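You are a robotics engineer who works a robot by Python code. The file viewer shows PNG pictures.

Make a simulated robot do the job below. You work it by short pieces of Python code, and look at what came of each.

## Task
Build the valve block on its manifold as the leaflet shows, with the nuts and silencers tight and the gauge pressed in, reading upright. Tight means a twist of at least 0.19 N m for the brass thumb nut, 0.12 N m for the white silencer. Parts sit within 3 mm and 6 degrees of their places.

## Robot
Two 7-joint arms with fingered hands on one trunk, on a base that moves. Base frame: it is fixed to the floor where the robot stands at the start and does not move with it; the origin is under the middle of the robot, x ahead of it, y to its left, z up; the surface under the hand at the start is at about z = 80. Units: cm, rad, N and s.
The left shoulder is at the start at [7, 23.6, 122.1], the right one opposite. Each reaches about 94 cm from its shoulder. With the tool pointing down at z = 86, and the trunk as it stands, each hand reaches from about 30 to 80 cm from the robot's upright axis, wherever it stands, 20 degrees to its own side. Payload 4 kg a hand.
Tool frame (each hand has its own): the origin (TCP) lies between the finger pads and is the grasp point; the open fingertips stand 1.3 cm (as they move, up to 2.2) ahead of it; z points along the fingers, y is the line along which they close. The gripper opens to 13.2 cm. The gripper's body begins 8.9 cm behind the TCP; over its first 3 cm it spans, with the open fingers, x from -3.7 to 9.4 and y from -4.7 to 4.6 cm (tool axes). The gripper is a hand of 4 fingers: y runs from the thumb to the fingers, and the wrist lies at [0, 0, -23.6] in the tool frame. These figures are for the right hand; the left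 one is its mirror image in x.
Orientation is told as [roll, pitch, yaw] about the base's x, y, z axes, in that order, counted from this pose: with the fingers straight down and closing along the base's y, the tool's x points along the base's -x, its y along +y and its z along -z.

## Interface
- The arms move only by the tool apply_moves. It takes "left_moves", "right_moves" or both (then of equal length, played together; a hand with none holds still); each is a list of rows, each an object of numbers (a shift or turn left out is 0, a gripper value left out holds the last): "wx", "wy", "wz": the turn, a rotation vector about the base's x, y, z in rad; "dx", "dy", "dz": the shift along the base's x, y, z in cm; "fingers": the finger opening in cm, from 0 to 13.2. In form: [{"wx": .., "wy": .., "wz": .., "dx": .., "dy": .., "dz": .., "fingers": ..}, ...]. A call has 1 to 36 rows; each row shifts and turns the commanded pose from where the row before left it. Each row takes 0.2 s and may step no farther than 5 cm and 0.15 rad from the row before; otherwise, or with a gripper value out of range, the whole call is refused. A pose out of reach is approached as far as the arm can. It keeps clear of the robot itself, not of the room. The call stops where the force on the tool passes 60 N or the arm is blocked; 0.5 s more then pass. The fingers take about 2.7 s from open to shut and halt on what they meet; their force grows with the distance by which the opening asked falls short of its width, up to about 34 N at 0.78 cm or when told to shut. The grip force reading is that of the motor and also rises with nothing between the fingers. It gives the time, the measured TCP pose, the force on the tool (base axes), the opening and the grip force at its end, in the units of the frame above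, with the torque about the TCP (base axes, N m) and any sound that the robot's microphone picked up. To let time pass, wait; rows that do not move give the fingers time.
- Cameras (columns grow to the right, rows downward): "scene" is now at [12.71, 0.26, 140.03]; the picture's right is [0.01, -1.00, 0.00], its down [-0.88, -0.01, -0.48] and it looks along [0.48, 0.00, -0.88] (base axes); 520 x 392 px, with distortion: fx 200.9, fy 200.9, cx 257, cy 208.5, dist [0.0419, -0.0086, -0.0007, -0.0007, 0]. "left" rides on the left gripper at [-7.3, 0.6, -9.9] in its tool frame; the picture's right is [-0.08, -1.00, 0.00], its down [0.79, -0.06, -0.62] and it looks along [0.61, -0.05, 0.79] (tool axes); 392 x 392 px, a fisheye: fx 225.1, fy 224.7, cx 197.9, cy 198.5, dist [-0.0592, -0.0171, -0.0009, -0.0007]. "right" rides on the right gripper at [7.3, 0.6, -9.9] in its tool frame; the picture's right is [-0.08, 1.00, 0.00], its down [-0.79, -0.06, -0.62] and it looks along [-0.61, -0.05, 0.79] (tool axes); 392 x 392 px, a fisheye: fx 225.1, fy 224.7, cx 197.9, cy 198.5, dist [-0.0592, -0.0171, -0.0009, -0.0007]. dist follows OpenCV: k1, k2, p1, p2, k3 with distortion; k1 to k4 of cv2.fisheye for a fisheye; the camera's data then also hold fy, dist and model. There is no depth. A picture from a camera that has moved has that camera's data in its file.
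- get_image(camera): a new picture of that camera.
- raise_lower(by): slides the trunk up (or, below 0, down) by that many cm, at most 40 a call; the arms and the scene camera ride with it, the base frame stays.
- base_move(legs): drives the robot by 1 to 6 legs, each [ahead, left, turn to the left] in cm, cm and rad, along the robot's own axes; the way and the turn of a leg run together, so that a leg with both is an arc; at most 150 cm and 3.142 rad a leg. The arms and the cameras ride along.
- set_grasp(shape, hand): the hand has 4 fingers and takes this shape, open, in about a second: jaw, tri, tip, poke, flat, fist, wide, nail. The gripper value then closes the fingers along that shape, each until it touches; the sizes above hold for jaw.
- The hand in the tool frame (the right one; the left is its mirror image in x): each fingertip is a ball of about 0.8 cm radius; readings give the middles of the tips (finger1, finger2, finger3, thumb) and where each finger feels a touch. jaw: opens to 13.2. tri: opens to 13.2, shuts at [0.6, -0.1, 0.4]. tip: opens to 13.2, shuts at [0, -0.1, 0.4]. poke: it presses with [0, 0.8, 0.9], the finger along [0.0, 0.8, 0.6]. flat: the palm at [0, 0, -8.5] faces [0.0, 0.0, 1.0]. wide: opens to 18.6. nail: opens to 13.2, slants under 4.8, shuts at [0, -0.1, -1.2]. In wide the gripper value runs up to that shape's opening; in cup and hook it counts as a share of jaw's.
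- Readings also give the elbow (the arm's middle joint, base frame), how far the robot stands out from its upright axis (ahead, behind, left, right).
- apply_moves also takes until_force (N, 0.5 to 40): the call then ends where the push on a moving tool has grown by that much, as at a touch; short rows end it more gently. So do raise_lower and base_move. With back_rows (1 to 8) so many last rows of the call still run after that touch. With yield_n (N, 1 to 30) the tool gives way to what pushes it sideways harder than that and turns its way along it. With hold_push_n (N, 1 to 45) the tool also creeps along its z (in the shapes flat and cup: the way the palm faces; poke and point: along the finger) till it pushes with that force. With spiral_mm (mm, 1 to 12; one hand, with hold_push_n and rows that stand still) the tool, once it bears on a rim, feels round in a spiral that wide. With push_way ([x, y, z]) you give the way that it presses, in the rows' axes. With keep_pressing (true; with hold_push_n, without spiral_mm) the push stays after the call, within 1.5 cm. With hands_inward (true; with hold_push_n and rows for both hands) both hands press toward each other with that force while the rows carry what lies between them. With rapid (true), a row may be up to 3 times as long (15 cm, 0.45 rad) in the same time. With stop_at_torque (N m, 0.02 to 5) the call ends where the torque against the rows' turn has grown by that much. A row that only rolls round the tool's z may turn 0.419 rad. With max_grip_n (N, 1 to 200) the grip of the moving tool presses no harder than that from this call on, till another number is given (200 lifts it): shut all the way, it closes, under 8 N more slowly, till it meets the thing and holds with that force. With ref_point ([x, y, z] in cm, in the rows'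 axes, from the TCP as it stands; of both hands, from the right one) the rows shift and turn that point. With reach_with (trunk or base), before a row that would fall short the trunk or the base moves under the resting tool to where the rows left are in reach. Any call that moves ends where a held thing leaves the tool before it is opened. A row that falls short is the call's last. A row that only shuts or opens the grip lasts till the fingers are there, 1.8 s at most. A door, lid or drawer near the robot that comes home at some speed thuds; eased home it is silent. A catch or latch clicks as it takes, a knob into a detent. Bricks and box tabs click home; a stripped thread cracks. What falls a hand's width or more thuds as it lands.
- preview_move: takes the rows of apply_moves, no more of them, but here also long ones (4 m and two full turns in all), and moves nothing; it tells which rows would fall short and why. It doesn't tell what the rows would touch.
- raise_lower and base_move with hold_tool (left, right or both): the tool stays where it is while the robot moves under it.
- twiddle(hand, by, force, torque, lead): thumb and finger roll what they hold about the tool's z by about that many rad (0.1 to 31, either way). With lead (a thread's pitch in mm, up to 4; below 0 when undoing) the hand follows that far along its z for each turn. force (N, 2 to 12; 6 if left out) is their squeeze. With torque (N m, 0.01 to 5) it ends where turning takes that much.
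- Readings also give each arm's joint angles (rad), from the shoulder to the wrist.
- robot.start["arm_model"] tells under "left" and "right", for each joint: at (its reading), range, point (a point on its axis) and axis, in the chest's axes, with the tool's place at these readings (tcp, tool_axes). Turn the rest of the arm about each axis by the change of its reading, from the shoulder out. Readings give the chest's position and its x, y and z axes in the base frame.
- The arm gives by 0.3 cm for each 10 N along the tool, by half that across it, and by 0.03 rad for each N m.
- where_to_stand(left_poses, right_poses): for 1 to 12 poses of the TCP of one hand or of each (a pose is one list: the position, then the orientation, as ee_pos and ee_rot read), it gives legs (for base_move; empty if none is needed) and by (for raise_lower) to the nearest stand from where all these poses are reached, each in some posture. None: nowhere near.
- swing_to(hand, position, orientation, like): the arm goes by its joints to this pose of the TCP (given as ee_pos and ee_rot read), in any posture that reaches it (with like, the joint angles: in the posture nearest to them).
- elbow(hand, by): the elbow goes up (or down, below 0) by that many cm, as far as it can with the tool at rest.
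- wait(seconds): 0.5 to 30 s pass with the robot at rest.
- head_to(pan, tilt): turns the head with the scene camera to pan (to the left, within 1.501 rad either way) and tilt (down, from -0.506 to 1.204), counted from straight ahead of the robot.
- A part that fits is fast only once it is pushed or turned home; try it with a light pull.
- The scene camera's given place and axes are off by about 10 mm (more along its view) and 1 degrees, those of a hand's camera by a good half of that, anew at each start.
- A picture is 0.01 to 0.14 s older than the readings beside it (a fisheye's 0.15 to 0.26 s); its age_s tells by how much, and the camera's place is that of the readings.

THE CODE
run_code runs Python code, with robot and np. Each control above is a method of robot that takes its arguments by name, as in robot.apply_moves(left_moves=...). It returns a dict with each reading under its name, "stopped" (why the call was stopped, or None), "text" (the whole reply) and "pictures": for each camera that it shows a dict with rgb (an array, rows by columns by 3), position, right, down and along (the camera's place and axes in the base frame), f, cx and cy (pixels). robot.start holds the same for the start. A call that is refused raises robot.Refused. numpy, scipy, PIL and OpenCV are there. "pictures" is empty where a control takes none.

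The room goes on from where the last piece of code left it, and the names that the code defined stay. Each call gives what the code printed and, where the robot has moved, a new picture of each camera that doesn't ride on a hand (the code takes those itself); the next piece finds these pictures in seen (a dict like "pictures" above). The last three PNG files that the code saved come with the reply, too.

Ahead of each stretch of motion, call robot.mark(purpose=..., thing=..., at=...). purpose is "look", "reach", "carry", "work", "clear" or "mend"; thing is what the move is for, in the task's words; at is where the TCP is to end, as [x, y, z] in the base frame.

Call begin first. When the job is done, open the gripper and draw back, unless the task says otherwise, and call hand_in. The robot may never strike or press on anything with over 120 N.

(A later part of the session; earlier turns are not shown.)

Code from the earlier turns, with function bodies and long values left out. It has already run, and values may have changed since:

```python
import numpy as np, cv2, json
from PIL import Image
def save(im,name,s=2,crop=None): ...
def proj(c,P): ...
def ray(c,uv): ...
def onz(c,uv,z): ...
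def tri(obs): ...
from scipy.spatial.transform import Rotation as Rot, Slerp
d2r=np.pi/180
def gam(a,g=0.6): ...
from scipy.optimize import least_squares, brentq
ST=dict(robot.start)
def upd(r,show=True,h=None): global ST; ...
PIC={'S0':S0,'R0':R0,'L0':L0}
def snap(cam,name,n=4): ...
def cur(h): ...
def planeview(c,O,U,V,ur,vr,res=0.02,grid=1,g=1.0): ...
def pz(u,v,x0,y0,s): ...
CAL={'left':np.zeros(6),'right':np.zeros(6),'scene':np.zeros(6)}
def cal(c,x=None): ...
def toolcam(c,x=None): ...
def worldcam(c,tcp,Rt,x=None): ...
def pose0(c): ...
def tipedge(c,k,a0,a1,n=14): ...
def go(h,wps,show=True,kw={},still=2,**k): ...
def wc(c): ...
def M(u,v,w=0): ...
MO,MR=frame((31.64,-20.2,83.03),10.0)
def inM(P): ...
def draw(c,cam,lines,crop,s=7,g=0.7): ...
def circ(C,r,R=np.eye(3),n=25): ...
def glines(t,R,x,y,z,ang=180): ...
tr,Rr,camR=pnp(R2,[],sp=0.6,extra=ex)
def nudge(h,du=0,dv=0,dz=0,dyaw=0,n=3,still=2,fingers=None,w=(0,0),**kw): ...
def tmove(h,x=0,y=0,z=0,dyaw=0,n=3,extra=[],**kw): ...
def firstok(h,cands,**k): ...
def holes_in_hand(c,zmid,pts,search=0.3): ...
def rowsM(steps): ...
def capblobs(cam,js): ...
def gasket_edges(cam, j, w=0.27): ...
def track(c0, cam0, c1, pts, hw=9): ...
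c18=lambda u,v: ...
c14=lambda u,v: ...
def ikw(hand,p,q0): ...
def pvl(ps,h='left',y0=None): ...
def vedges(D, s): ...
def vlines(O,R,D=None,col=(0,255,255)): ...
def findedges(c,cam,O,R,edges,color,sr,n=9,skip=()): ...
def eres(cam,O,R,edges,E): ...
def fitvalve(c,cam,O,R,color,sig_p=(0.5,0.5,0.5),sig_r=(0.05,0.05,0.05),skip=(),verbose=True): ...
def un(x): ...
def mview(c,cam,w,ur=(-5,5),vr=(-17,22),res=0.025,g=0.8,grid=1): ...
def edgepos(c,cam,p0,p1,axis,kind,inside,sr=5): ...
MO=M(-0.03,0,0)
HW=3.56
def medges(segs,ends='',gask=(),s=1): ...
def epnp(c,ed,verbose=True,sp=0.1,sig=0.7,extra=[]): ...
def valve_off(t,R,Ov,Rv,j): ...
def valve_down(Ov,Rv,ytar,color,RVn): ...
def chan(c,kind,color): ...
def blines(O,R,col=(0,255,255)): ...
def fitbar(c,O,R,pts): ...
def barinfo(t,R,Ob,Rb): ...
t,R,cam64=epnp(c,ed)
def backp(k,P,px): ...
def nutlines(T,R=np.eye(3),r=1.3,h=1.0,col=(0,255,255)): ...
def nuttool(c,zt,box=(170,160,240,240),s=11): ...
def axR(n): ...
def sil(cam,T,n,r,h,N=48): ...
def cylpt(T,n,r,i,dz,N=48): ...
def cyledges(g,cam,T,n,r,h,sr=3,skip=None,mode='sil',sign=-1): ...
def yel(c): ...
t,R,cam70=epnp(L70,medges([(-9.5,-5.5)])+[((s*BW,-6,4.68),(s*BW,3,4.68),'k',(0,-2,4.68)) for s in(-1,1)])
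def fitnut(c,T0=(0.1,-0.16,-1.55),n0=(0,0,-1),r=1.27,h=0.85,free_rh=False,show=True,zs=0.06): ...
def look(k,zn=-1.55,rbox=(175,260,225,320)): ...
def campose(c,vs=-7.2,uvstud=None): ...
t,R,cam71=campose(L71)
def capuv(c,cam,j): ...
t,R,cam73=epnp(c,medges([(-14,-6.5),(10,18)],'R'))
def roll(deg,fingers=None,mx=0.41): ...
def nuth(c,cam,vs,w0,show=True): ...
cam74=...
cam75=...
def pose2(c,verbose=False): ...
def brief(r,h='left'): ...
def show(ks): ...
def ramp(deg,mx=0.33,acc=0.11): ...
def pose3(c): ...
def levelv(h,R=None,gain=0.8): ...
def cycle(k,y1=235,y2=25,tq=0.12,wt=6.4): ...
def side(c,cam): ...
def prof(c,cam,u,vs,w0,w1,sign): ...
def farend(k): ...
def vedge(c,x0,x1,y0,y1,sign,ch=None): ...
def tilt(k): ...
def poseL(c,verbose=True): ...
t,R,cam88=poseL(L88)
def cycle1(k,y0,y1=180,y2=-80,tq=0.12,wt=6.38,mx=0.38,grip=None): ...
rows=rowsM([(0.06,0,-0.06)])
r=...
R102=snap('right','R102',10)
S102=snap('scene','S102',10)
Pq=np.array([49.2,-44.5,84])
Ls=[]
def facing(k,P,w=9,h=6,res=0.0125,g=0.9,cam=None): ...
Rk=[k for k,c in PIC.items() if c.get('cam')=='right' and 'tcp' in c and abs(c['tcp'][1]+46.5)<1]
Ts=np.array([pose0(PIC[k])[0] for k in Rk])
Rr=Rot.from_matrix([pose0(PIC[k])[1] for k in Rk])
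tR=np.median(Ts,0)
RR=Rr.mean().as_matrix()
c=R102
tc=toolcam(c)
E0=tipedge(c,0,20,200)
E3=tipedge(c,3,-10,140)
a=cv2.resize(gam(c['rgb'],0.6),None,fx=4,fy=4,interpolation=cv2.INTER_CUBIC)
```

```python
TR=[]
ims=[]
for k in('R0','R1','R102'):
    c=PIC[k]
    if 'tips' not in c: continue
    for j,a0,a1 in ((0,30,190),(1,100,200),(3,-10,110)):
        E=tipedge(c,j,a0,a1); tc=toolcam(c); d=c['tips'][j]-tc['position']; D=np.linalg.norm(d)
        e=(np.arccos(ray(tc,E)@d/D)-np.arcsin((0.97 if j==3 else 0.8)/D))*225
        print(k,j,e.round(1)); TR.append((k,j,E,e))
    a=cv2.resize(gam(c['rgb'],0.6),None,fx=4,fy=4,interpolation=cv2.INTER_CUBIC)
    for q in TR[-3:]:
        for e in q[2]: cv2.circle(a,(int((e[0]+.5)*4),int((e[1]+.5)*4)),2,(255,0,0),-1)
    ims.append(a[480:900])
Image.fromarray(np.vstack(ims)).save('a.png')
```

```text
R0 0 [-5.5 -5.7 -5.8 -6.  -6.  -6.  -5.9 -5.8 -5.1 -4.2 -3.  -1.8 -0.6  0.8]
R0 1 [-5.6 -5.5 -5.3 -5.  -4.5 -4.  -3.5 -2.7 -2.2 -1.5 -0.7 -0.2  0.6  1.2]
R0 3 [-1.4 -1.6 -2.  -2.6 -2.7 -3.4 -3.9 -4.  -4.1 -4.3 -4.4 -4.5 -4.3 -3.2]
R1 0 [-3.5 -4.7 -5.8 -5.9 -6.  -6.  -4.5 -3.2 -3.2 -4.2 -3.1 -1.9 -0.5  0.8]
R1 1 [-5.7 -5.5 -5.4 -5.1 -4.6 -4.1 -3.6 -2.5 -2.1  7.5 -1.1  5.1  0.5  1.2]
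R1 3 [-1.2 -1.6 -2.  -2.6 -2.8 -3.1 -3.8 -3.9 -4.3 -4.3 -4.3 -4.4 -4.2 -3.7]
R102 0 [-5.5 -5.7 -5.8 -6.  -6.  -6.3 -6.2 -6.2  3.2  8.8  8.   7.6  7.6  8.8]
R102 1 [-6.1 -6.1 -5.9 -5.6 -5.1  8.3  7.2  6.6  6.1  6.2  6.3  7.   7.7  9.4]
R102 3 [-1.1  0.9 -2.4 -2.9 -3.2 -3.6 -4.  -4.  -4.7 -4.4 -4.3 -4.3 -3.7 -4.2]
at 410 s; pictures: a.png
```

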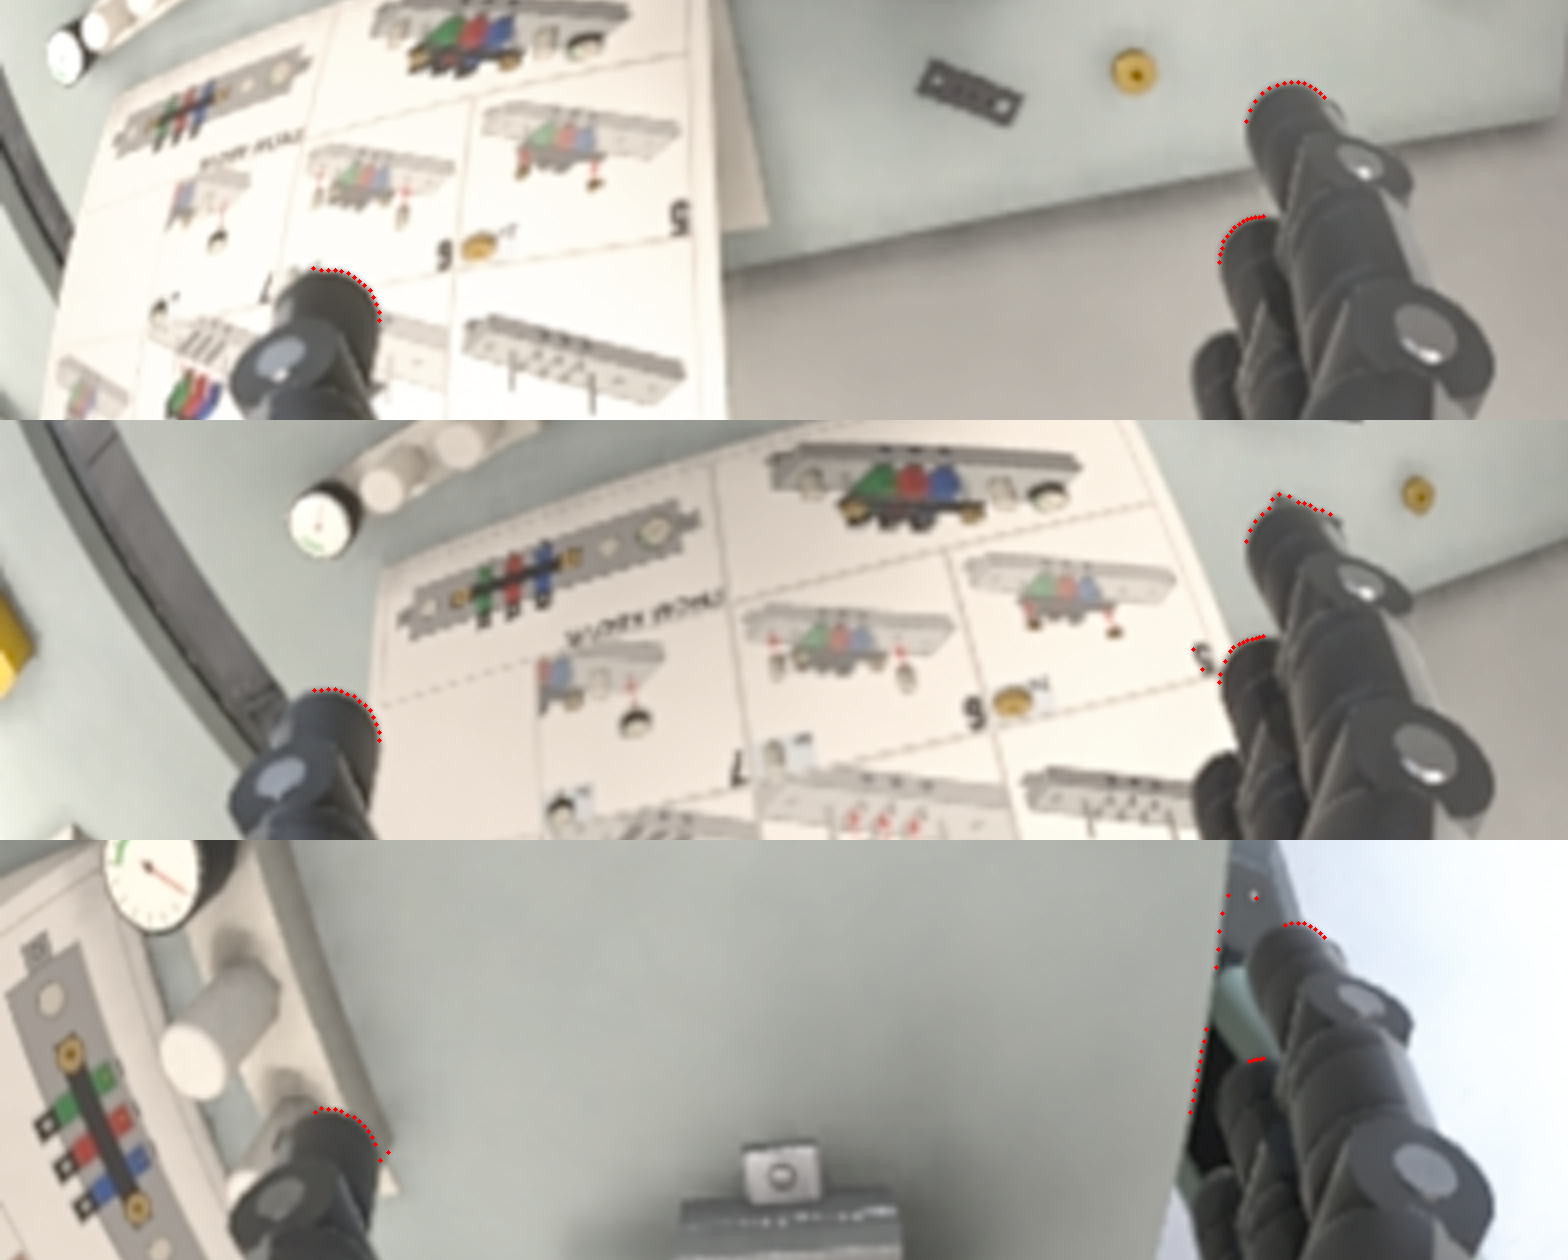

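```python
LC={'L73':cam73,'L74':cam74,'L75':cam75,'L70':cam70,'L88':cam88,'L64':cam64,'L71':cam71}
def u3(x,y): return np.array([x/3-1/3,y/3-1/3])
feat={'mt':[('L73',u3(634,133)),('L74',u3(399,209))],
'c_near':[('L73',u3(237,563)),('L74',u3(473,710)),('L70',u3(1005,256)),('L88',u3(470,668))],
'c_far':[('L74',u3(402,756)),('L70',u3(1101,301)),('L88',u3(494,743)),('L64',u3(9,488))],
'h1':[('L73',u3(167,143)),('L74',u3(152,493)),('L75',u3(1031,140)),('L70',u3(923,635))],
'capg':[('L74',u3(561,699)),('L75',u3(489,290)),('L70',u3(815,385)),('L64',u3(366,378))],
'capr':[('L73',u3(422,746)),('L74',u3(647,766)),('L75',u3(297,249)),('L70',u3(847,210))],
'dotg':[('L73',u3(673,643)),('L70',u3(502,347)),('L64',u3(720,354))],
'dotr':[('L73',u3(648,745)),('L70',u3(509,170)),('L64',u3(693,525)),('L88',u3(316,413)),('L75',u3(274,503))],
'sil2':[('L73',u3(621,274)),('L74',u3(477,312)),('L75',u3(754,481))]}
F3={}
for n,o in feat.items():
    P,e=tri([(LC[k],uv) for k,uv in o]); F3[n]=P; print(n,inM(P)[0].round(2),[x.tolist() for x in e])
c=PIC['R92']; a=cv2.resize(gam(c['rgb'],0.7)[190:335,95:245],None,fx=9,fy=9,interpolation=cv2.INTER_CUBIC)
Image.fromarray(a).save('a.png')
```

```text
mt [ 1.00e-02 -1.57e+01 -2.47e+00] [[0.0, -0.1], [0.0, 0.1]]
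c_near [ 1.336e+01  1.000e-02 -2.770e+00] [[0.1, -0.0], [0.3, 0.1], [-0.2, 0.9], [0.6, 0.3]]
c_far [18.74  0.05 -2.74] [[0.5, 0.3], [-0.1, 0.5], [0.5, 0.3], [0.2, -0.9]]
h1 [ 15.11 -16.84  -2.82] [[-0.5, -0.2], [0.2, 0.1], [-0.9, -0.9], [-0.6, 0.7]]
capg [ 4.09 -3.78  4.89] [[0.7, -0.1], [-0.5, -1.3], [-0.7, 1.2], [-0.2, 0.0]]
capr [ 4.16 -0.    4.85] [[-0.1, 0.4], [1.2, -0.3], [-0.2, -1.7], [-0.5, 1.6]]
dotg [-2.22 -3.79  3.9 ] [[0.4, 0.2], [-0.4, 0.3], [-1.0, 0.0]]
dotr [-2.18  0.02  4.04] [[0.0, -0.1], [-0.3, 1.0], [-0.8, 0.9], [0.0, -0.5], [-0.1, 0.1]]
sil2 [-1.00e-02 -1.18e+01 -5.00e-02] [[0.1, 0.1], [-0.0, -0.0], [0.1, -0.1]]
at 410 s; pictures: a.png
```

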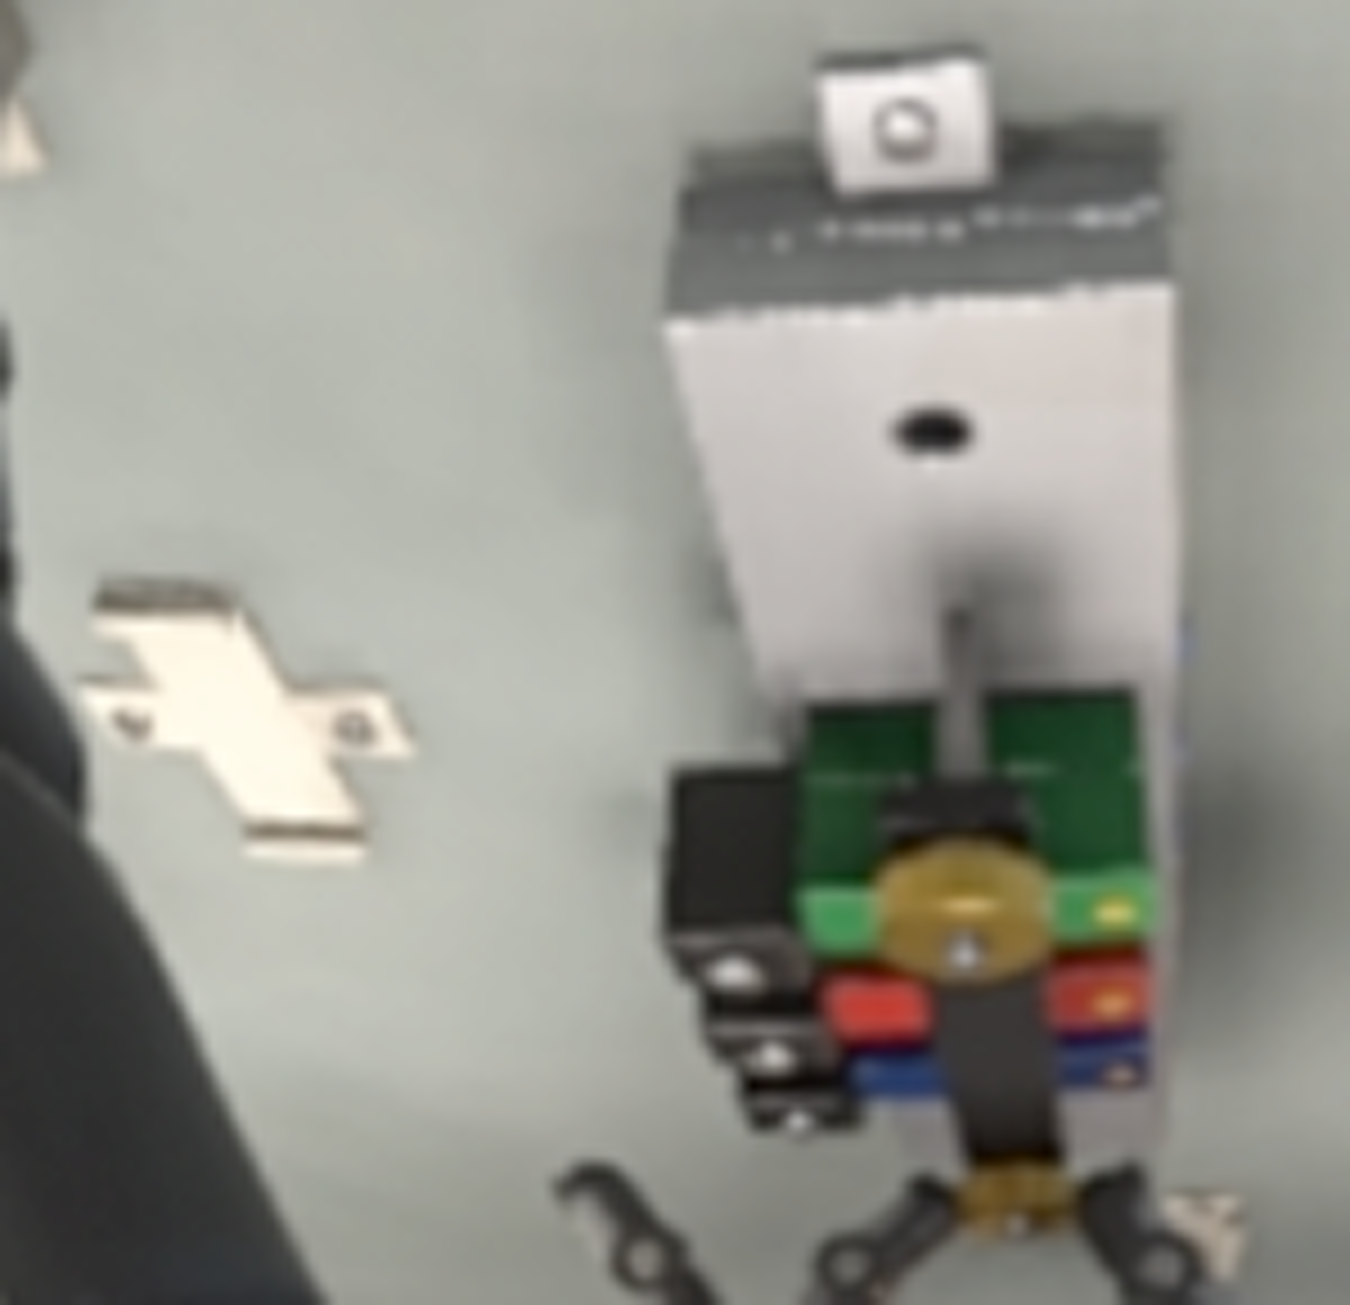

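```python
ro={'mt':(905,130),'sil2':(933,431),'c_near':(355,729),'c_far':(131,722),'capg':(735,970),'capr':(771,1054),'dotg':(1116,911),'dotr':(1113,1001)}
ro={n:np.array(pz(*p,95,190,9)) for n,p in ro.items()}
cR=PIC['R92']
tipsR=[q for q in TR if q[0]=='R0']
ed=medges([(-14,-7)],'')+[((-HW,-14.48,0),(HW,-14.48,0),'m',(0,0,0))]
Eed=findedges(cR,camR,MO,MR,ed,None,2)
def res(x,parts=False):
    cx=x[:6]; cam=worldcam(cR,tR+x[8:11],RR@Rot.from_rotvec(x[11:14]).as_matrix(),cx)
    e1=np.concatenate([(proj(cam,F3[n])[0]-uv)/0.5 for n,uv in ro.items()]); e3=eres(cam,MO,MR,ed,Eed)/1.5
    e2=[]
    for k,j,E,_ in tipsR:
        tc=toolcam(PIC[k],cx); d=PIC[k]['tips'][j]-tc['position']; D=np.linalg.norm(d)
        e2.append((np.arccos(ray(tc,E)@d/D)-np.arcsin(x[6+(j==3)]/D))*225/2.0)
    if parts: return cam,e1*0.5,[e*2 for e in e2]
    return np.concatenate([cx[:3]/0.5,cx[3:]/0.008,(x[6:8]-[0.78,0.92])/0.04,x[8:11]/0.1,x[11:14]/0.004,e1,e3]+e2)
s=least_squares(res,np.r_[np.zeros(6),0.8,0.92,np.zeros(6)],x_scale='jac'); x=s.x
sd=np.sqrt(np.diag(np.linalg.inv(s.jac.T@s.jac)))
print('mount',x[:3].round(2),(x[3:6]/d2r).round(2),'sd',sd[:3].round(2),(sd[3:6]/d2r).round(2),'rad',x[6:8].round(2),'pose',x[8:11].round(2),(x[11:]/d2r).round(2))
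camR2,e1,e2=res(x,True); print(e1.round(1)); print([e.round(1) for e in e2])
CAL['right']=x[:6].copy()
def backf(k,P,px,cam_view,w,h,res=0.0125):
    d=P-cam_view['position']; d/=np.linalg.norm(d); U=np.cross(d,[0,0,1]); U/=np.linalg.norm(U); V=np.cross(d,U)
    return proj(cam_view,P+U*(px[0]*res-w)+V*(px[1]*res-h))[0]
c0=dict(PIC['R102']); t_,R_=pose0(c0); camv=worldcam(c0,t_,R_,np.zeros(6))
uR={n:backf('R102',Pq,p,camv,10,8) for n,p in {'s2':(737,392),'g':(1147,583)}.items()}
uL={n:backf('L82',Pq,p,wc(PIC['L82']),10,6) for n,p in {'s1':(316,505),'s2':(614,349),'g':(876,303)}.items()}
t_,R_,cam82=epnp(PIC['L82'],medges([(-8.5,-5.5)])+[((-HW,-5,0),(-HW,-14,0),'m',(0,-8,0))])
HP={}
for n in('s2','g'):
    HP[n],e=tri([(cam82,uL[n]),(camR2,uR[n])]); print(n,HP[n].round(2),inM(HP[n]).round(2),e)
HP['s1']=onz(cam82,uL['s1'][None],HP['s2'][2])[0]; print('s1',HP['s1'].round(2),inM(HP['s1']).round(2))
```

```text
mount [ 0.01 -0.3  -0.08] [-0.08  0.16 -0.15] sd [0.1  0.08 0.07] [0.26 0.28 0.2 ] rad [0.76 0.93] pose [0.03 0.03 0.02] [-0.07 -0.04  0.07]
[ 0.1 -0.6  0.1  0.1 -0.  -0.2  0.4  0.  -0.1  0.3 -0.4  0.2 -0.3 -0.6
  0.2  0.3]
[array([-0.6, -0.3, -0.1, -0. ,  0.1,  0.1, -0. , -0.3, -0.2, -0.1,  0.1,
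        0.2,  0.2,  0.5]), array([-0.2, -0.3, -0.4, -0.4, -0.3, -0.3, -0.3, -0.1, -0.2, -0.2, -0. ,
       -0.1, -0.1, -0.1]), array([-0.6, -0.2, -0.1, -0.1,  0.2, -0.1, -0.1,  0.1,  0.2,  0.2,  0.3,
        0.2,  0.2,  1.2])]
epnp d [0.08 0.01 0.12] [ 0.01  0.01 -0.01] [(0, -0.1), (1, -0.1), (2, -0.1)]
s2 [ 50.7  -42.75  85.95] [[ 14.99 -25.52   2.92]] [array([-0.1, -0.2]), array([-0.2,  0.2])]
g [ 51.72 -48.16  84.71] [[ 15.05 -31.02   1.68]] [array([0. , 0.1]), array([ 0.1, -0.1])]
s1 [ 49.75 -37.77  85.95] [[ 14.91 -20.44   2.92]]
at 410 s; pictures: none, as the robot has not moved
```

```python
c=PIC['L88']
print('leaflet bottom edge',inM(onz(cam88,np.array([u3(686,793),u3(540,790),u3(400,786)]),80.05)).round(1))
print('by right cam',inM(onz(camR2,np.array([[100/4,(178+300)/4],[200/4,(470+300)/4]]),80.05)).round(1))
sc=cal(S102)
print('scene bottom',inM(onz(sc,np.array([[220,186.],[332,167]]),80)).round(1))
# top corners: by scene + plane through left edge
for uv,v in(((197.5,84.),None),((341.5,69.),None)):
    D=ray(sc,np.array(uv))[0]; 
    print([inM(sc['position']+D*(z-sc['position'][2])/D[2])[0].round(1) for z in(100,104,108,112)])
print(ST["right joints allow a turn about the tool's z of"])
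s1=HP['s1']
pvl([(s1[0],s1[1],88.5,110),(s1[0],s1[1],85.3,110),(s1[0],s1[1],89,110),(*M(4,-10,10.5),125),(*M(0,11.7,10),142),(*M(0,11.7,3.5),142),(*M(0,11.7,3.5),48)],'right',99)
```

```text
leaflet bottom edge [[24.4  9.8 -3. ]
 [23.3  1.6 -3. ]
 [22.7 -6.6 -3. ]]
by right cam [[ 21.5 -31.9  -3. ]
 [ 22.1 -19.5  -3. ]]
scene bottom [[ 23.2  10.   -3. ]
 [ 18.8 -32.5  -3. ]]
[array([51. ,  7.9, 17. ]), array([43.7,  8.1, 21. ]), array([36.5,  8.3, 25. ]), array([29.2,  8.5, 29. ])]
[array([ 44.1, -41.9,  17. ]), array([ 37.5, -36.7,  21. ]), array([ 30.9, -31.5,  25. ]), array([ 24.4, -26.2,  29. ])]
[3.665, -2.269]
right hand would fall short: row 4, 5, 6, 7 (row 4: the arm would meet the other arm; short by 3.6 cm and 0.07 rad; the last pose is in reach with the trunk moved by 15.0 cm; with reach_with the robot looks for a place from which the rows are in reach)
at 410 s; pictures: scene
```

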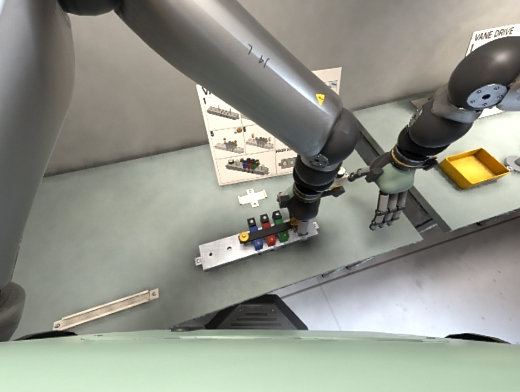

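```python
PL=M(-1,35,9)
robot.mark(purpose='clear',thing='brass thumb nut',at=[float(x) for x in PL])
r=upd(robot.apply_moves(left_moves=[{'fingers':3.6}]),False); brief(r)
t0,_=cur('left'); y=ST['left_ee_rot'][2]/d2r
C=[[(t0[0],t0[1],t0[2]+2.4,y),(*M(0.5,-4,10.5),y+15),(*M(3,14,11),5),(*M(1,29,10),72),(*PL,100)],
   [(t0[0],t0[1],t0[2]+2.4,y),(*M(1,-4,10.5),y+15),(*M(6,14,10.5),5),(*M(4,29,9.5),72),(*PL,100)]]
wp=firstok('left',C)
if wp:
    r=go('left',wp,still=2,fingers=5)
    L103=snap('left','L103',8); save(gam(L103['rgb'],0.7),'a.png',3)
    pvl([(s1[0],s1[1],88.5,110),(s1[0],s1[1],85.3,110),(s1[0],s1[1],89,110),(*M(4,-10,10.5),125),(*M(0,11.7,10),142),(*M(0,11.7,3.5),142),(*M(0,11.7,3.5),48),(*M(0,17.1,3.5),100)],'right',99)
```

```text
t 411.8 stop  yaw 272.5 F [-0.73, 0.18, 1.0] T [-0.04, -0.01, -0.04] op 3.69 gf 0.0 []
0 left hand would fall short: row 20, 21, 22, 23, 24, 25, 26, 27, 28, 29, 30, 31, 32, 33 (row 20: joint 4 at its end (1 is at the shoulder); short by 1.
1 left hand would fall short: row 23, 24, 25, 26, 27, 28, 29, 30, 31, 32, 33 (row 23: joint 4 at its end (1 is at the shoulder); short by 1.0 cm and 0.0
at 412 s; pictures: scene
```

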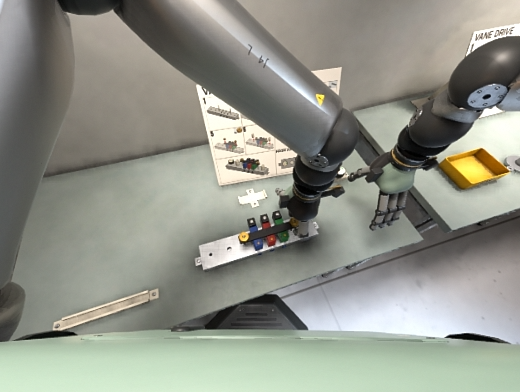

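```python
t0,_=cur('left'); y=ST['left_ee_rot'][2]/d2r
C=[[(t0[0],t0[1],t0[2]+2.4,y),(*M(1.2,-4,10),y+14),(*M(u*0.7,14,9.5),-8),(*M(u,34,6),yw)] for u,yw in((11,70),(13,66),(16,60))]
wp=firstok('left',C)
if wp:
    robot.mark(purpose='clear',thing='brass thumb nut',at=[float(x) for x in wp[-1][:3]])
    r=go('left',wp,still=2,fingers=5)
    L103=snap('left','L103',8); save(gam(L103['rgb'],0.7),'a.png',3)
    pvl([(s1[0],s1[1],88.5,110),(s1[0],s1[1],85.3,110),(s1[0],s1[1],89,110),(*M(4,-10,10.5),125),(*M(0,11.7,10),142),(*M(0,11.7,3.5),142),(*M(0,11.7,3.5),48),(*M(0,17.1,3.5),100)],'right',99)
```

```text
0 ok 28
t 418.6 stopped: None
  left [36.22, 15.21, 89.09] [ 0.11 -0.11 70.13] F [0.5, -0.7, -0.1] T [-0.01, 0.0, 0.01] op 5.03 gf 0.1 q [ 2.2   1.19 -2.36  2.39 -1.28  0.01 -0.67]
  * left_mean force [-0.1, 0.34, -0.04]
  * right_mean force [-0.13, -0.16, 0.03]
  * left joints allow a turn about the tool's z of [2.269, -3.665]
every row is in reach
at 419 s; pictures: scene, a.png
```

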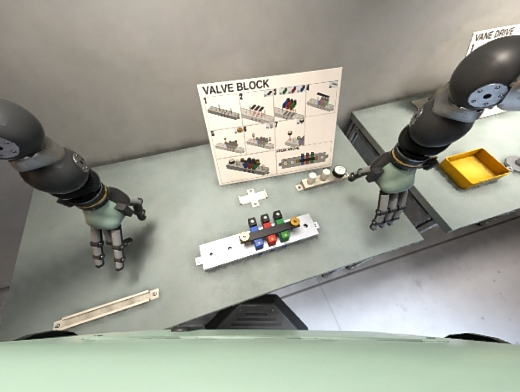

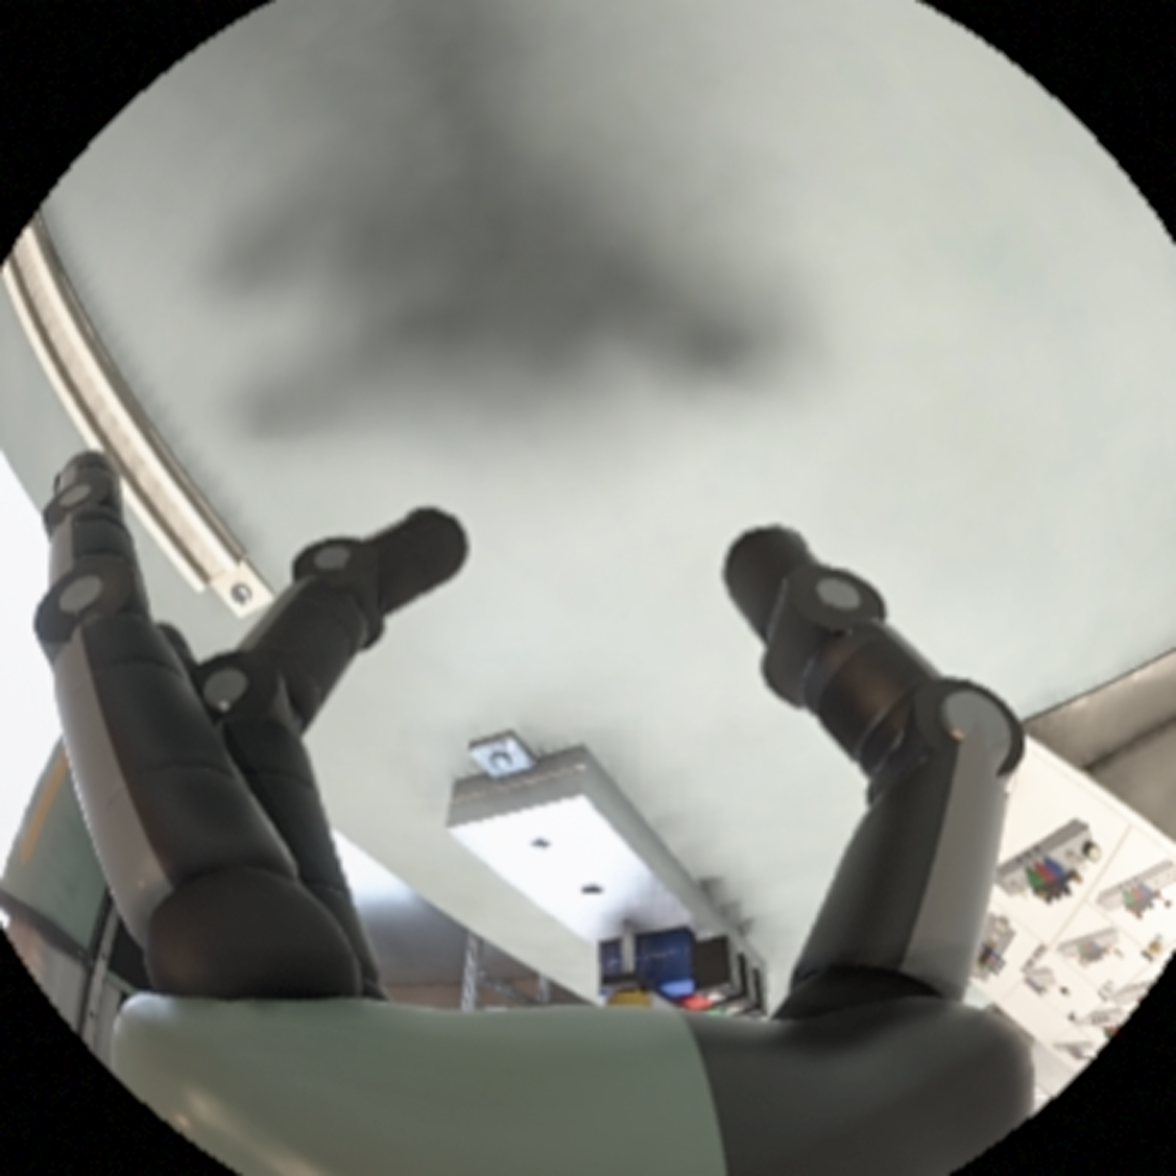

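```python
robot.mark(purpose='reach',thing='white silencer',at=[float(s1[0]),float(s1[1]),85.3])
r=upd(robot.set_grasp(shape='tip',hand='right'),False)
r=go('right',[(s1[0]-5,s1[1]-2.6,91,106),(s1[0],s1[1],88.4,110)],n=9,still=3,fingers=4.2)
R104=snap('right','R104',6); save(gam(R104['rgb'],0.9),'a.png',3); print(ST['right_fingertips'])
t,R=pose0(R104); print(R.T@(s1-t))
Image.fromarray(draw(R104,wc(R104),nutlines(s1,np.eye(3),1.22,4.0)+[(circ(p0:=t+R@q,0.8,np.stack([wc(R104)['right'],wc(R104)['down'],wc(R104)['along']],1)),(255,0,0)) for q in R104['tips'][[1,3]]],(130,110,270,220),9,1.2)).save('b.png')
```

```text
t 422.4 stopped: None
  right [49.83, -37.85, 88.24] [4.0000e-01 6.0000e-02 1.0978e+02] F [0.0, -0.1, 0.6] T [0.01, 0.01, 0.01] op 4.23 gf 0.1 q [ 1.91  0.48 -2.17  1.63 -1.12  0.27 -0.93]
  * left_mean force [-0.02, 0.25, 0.24]
  * right_mean force [0.23, -0.03, -0.2]
  * right joints allow a turn about the tool's z of [4.014, -2.269]
[[2.24, 9.71, -0.82], [-0.03, 2.84, 0.52], [-2.24, 10.28, -1.09], [0.01, -3.17, 0.44]]
[-0.05369949  0.0186953   2.26564374]
at 422 s; pictures: scene, a.png, b.png
```

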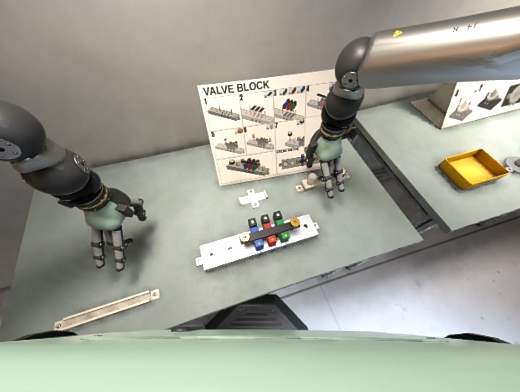

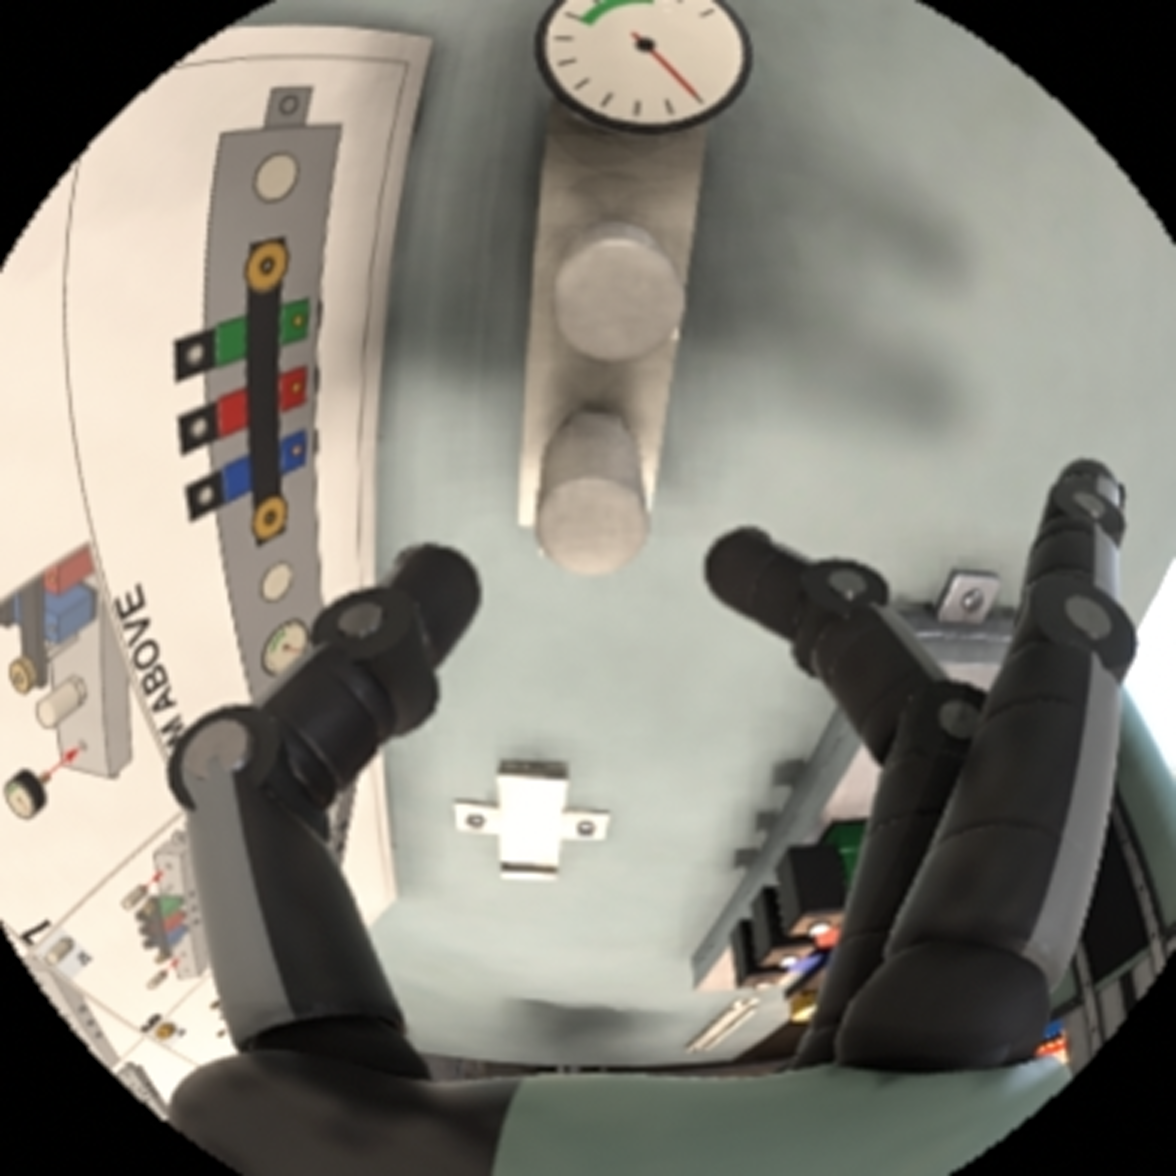

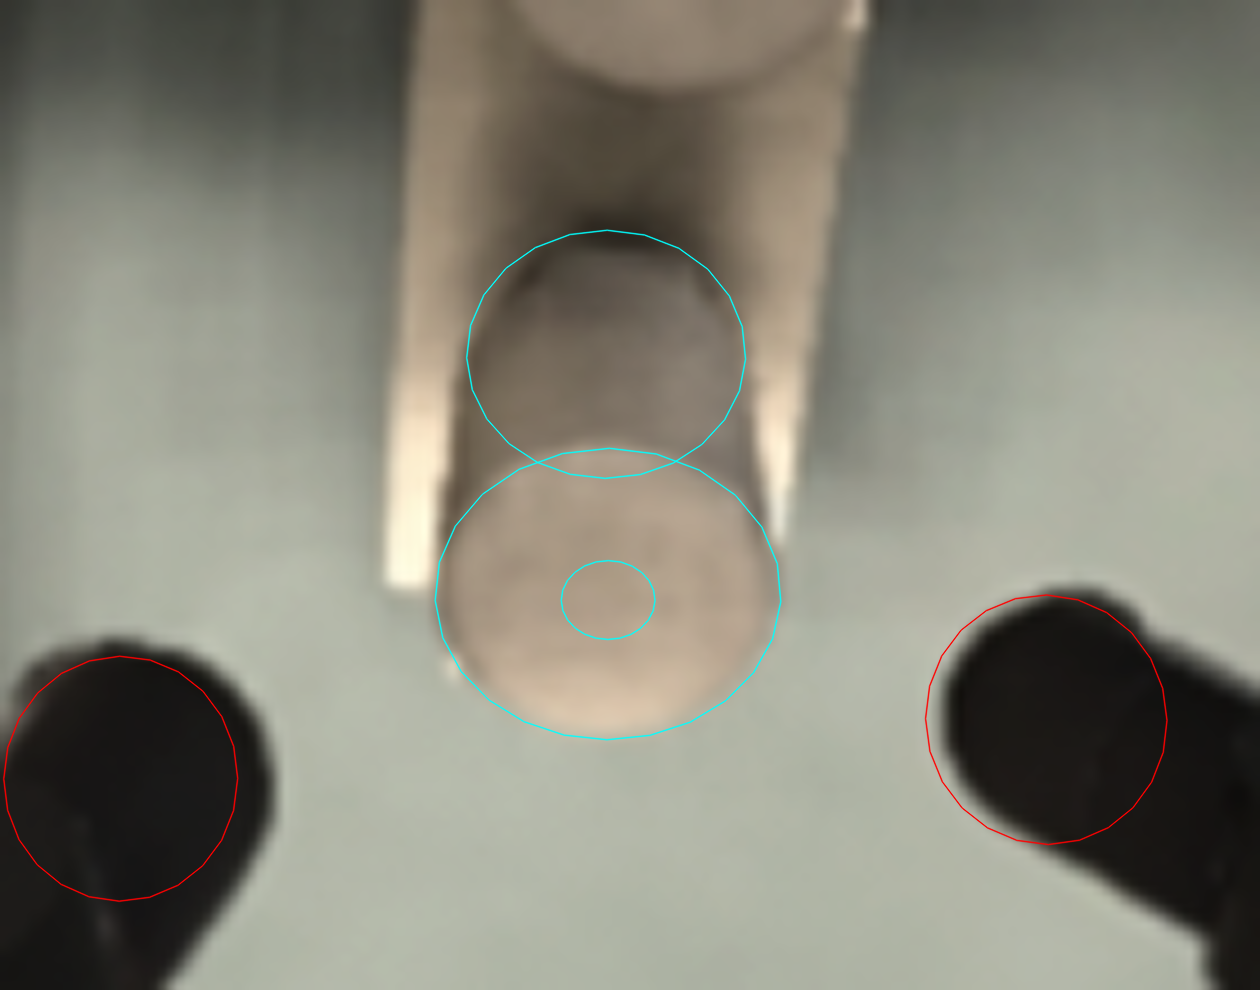

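```python
R=cur('right')[1]; d=R[:,0]*(-0.05); w=levelv('right')
rows=[dict(dx=float(d[0]),dy=float(d[1]),dz=-0.9,wx=float(w[0]),wy=float(w[1])),dict(dz=-1.1,fingers=3.6),dict(dz=-0.75,fingers=3.2),{'dx':0.0},{'dx':0.0}]
r=upd(robot.apply_moves(right_moves=rows),True,'right')
R105=snap('right','R105',6); t,R=pose0(R105); Ts=R.T@(s1-t); print(Ts,ST['right_fingertips'])
def siltool(c,T,n=(0,0,-1),box=(140,125,260,235),s=7,g=1.0,h=3.85): return draw(c,toolcam(c),nutlines(np.array(T,float),axR(n),1.22,h),box,s,g)
Image.fromarray(siltool(R105,Ts,s=9)).save('a.png')
```

```text
t 423.9 stopped: None
  right [49.61, -37.75, 85.38] [4.0000e-01 6.0000e-02 1.0978e+02] F [-0.3, 0.4, 0.2] T [-0.02, 0.03, 0.0] op 3.3 gf 0.0 q [ 1.86  0.47 -2.18  1.62 -1.08  0.23 -0.92]
  * left_mean force [-0.14, -0.02, -0.24]
  * right_mean force [0.0, 0.01, 0.29]
  * right joints allow a turn about the tool's z of [4.014, -2.269]
[ 0.16712292 -0.09426692 -0.55038265] [[2.26, 10.09, -1.12], [0.0, 2.67, 0.46], [-2.28, 9.87, -0.85], [-0.01, -2.6, 0.43]]
at 424 s; pictures: scene, a.png
```

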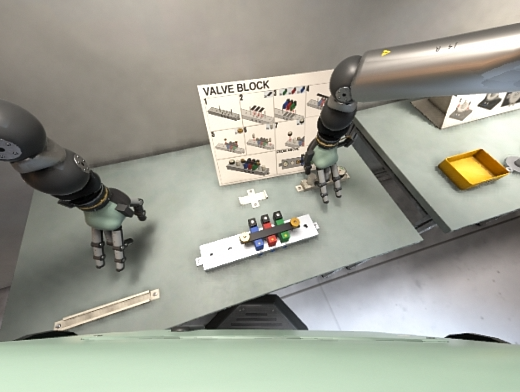

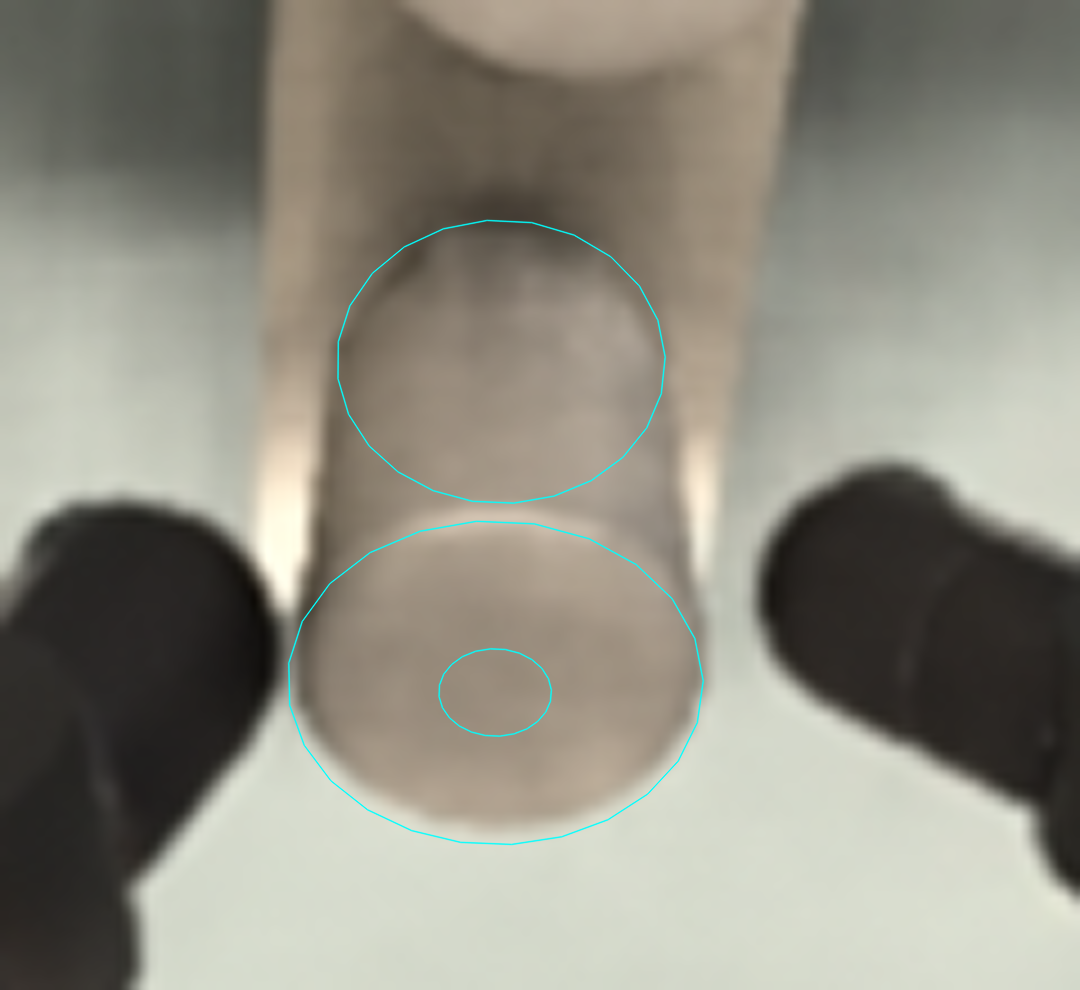

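```python
R=cur('right')[1]; d=R[:,0]*0.2+R[:,1]*(-0.1)
r=upd(robot.apply_moves(right_moves=[dict(dx=float(d[0]),dy=float(d[1])),{'fingers':1.4},{'fingers':1.4},{'dx':0.0}],max_grip_n=8),True,'right')
R106=snap('right','R106',6); print(ST['right_fingertips'])
if r.get('right_touch') and ST['right_gripper_force']>5:
    robot.mark(purpose='carry',thing='white silencer',at=[float(x) for x in M(0,11.7,3.9)])
    r=upd(robot.apply_moves(right_moves=[{'dz':0.4},{'dz':0.6},{'dz':0.8},{'dz':1.0},{'dx':0.0},{'dx':0.0}],until_force=7),True,'right')
R107=snap('right','R107',6); L107=snap('left','L107',6); S107=snap('scene','S107',8)
Image.fromarray(np.hstack([siltool(c,(0.03,-0.05,-0.5)) for c in(R106,R107)])).save('a.png')
Image.fromarray(facing('S107',s1+[0,0,0.5],6,6,0.015,0.9)).save('b.png')
```

```text
t 426.0 stopped: None
  right [49.81, -37.95, 85.52] [  0.4    0.17 109.78] F [-0.4, -0.6, 0.7] T [-0.01, 0.0, 0.0] op 2.07 gf 8.0 q [ 1.86  0.47 -2.18  1.61 -1.08  0.23 -0.93]
  * left_mean force [-0.13, -0.29, -0.17]
  * right_mean force [0.21, -0.1, 0.1]
  * right_touch [None, [0.01, 1.3, 0.47], None, [0.0, -1.11, 0.43]]
  * right joints allow a turn about the tool's z of [4.014, -2.094]
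[[2.19, 8.39, 0.11], [-0.07, 1.89, 0.42], [-2.29, 8.3, 0.09], [0.04, -1.9, 0.29]]
t 427.7 stopped: None
  right [49.83, -37.9, 88.42] [  0.4    0.17 109.78] F [0.9, -0.2, 0.0] T [0.01, -0.02, 0.02] op 2.07 gf 8.1 q [ 1.91  0.48 -2.16  1.64 -1.13  0.27 -0.93]
  * left_mean force [0.55, -0.25, 0.19]
  * right_mean force [0.2, 0.14, 0.38]
  * right_touch [None, [-0.02, 1.36, 0.42], None, [0.01, -1.11, 0.35]]
  * right joints allow a turn about the tool's z of [4.014, -2.269]
at 428 s; pictures: scene, a.png, b.png
```

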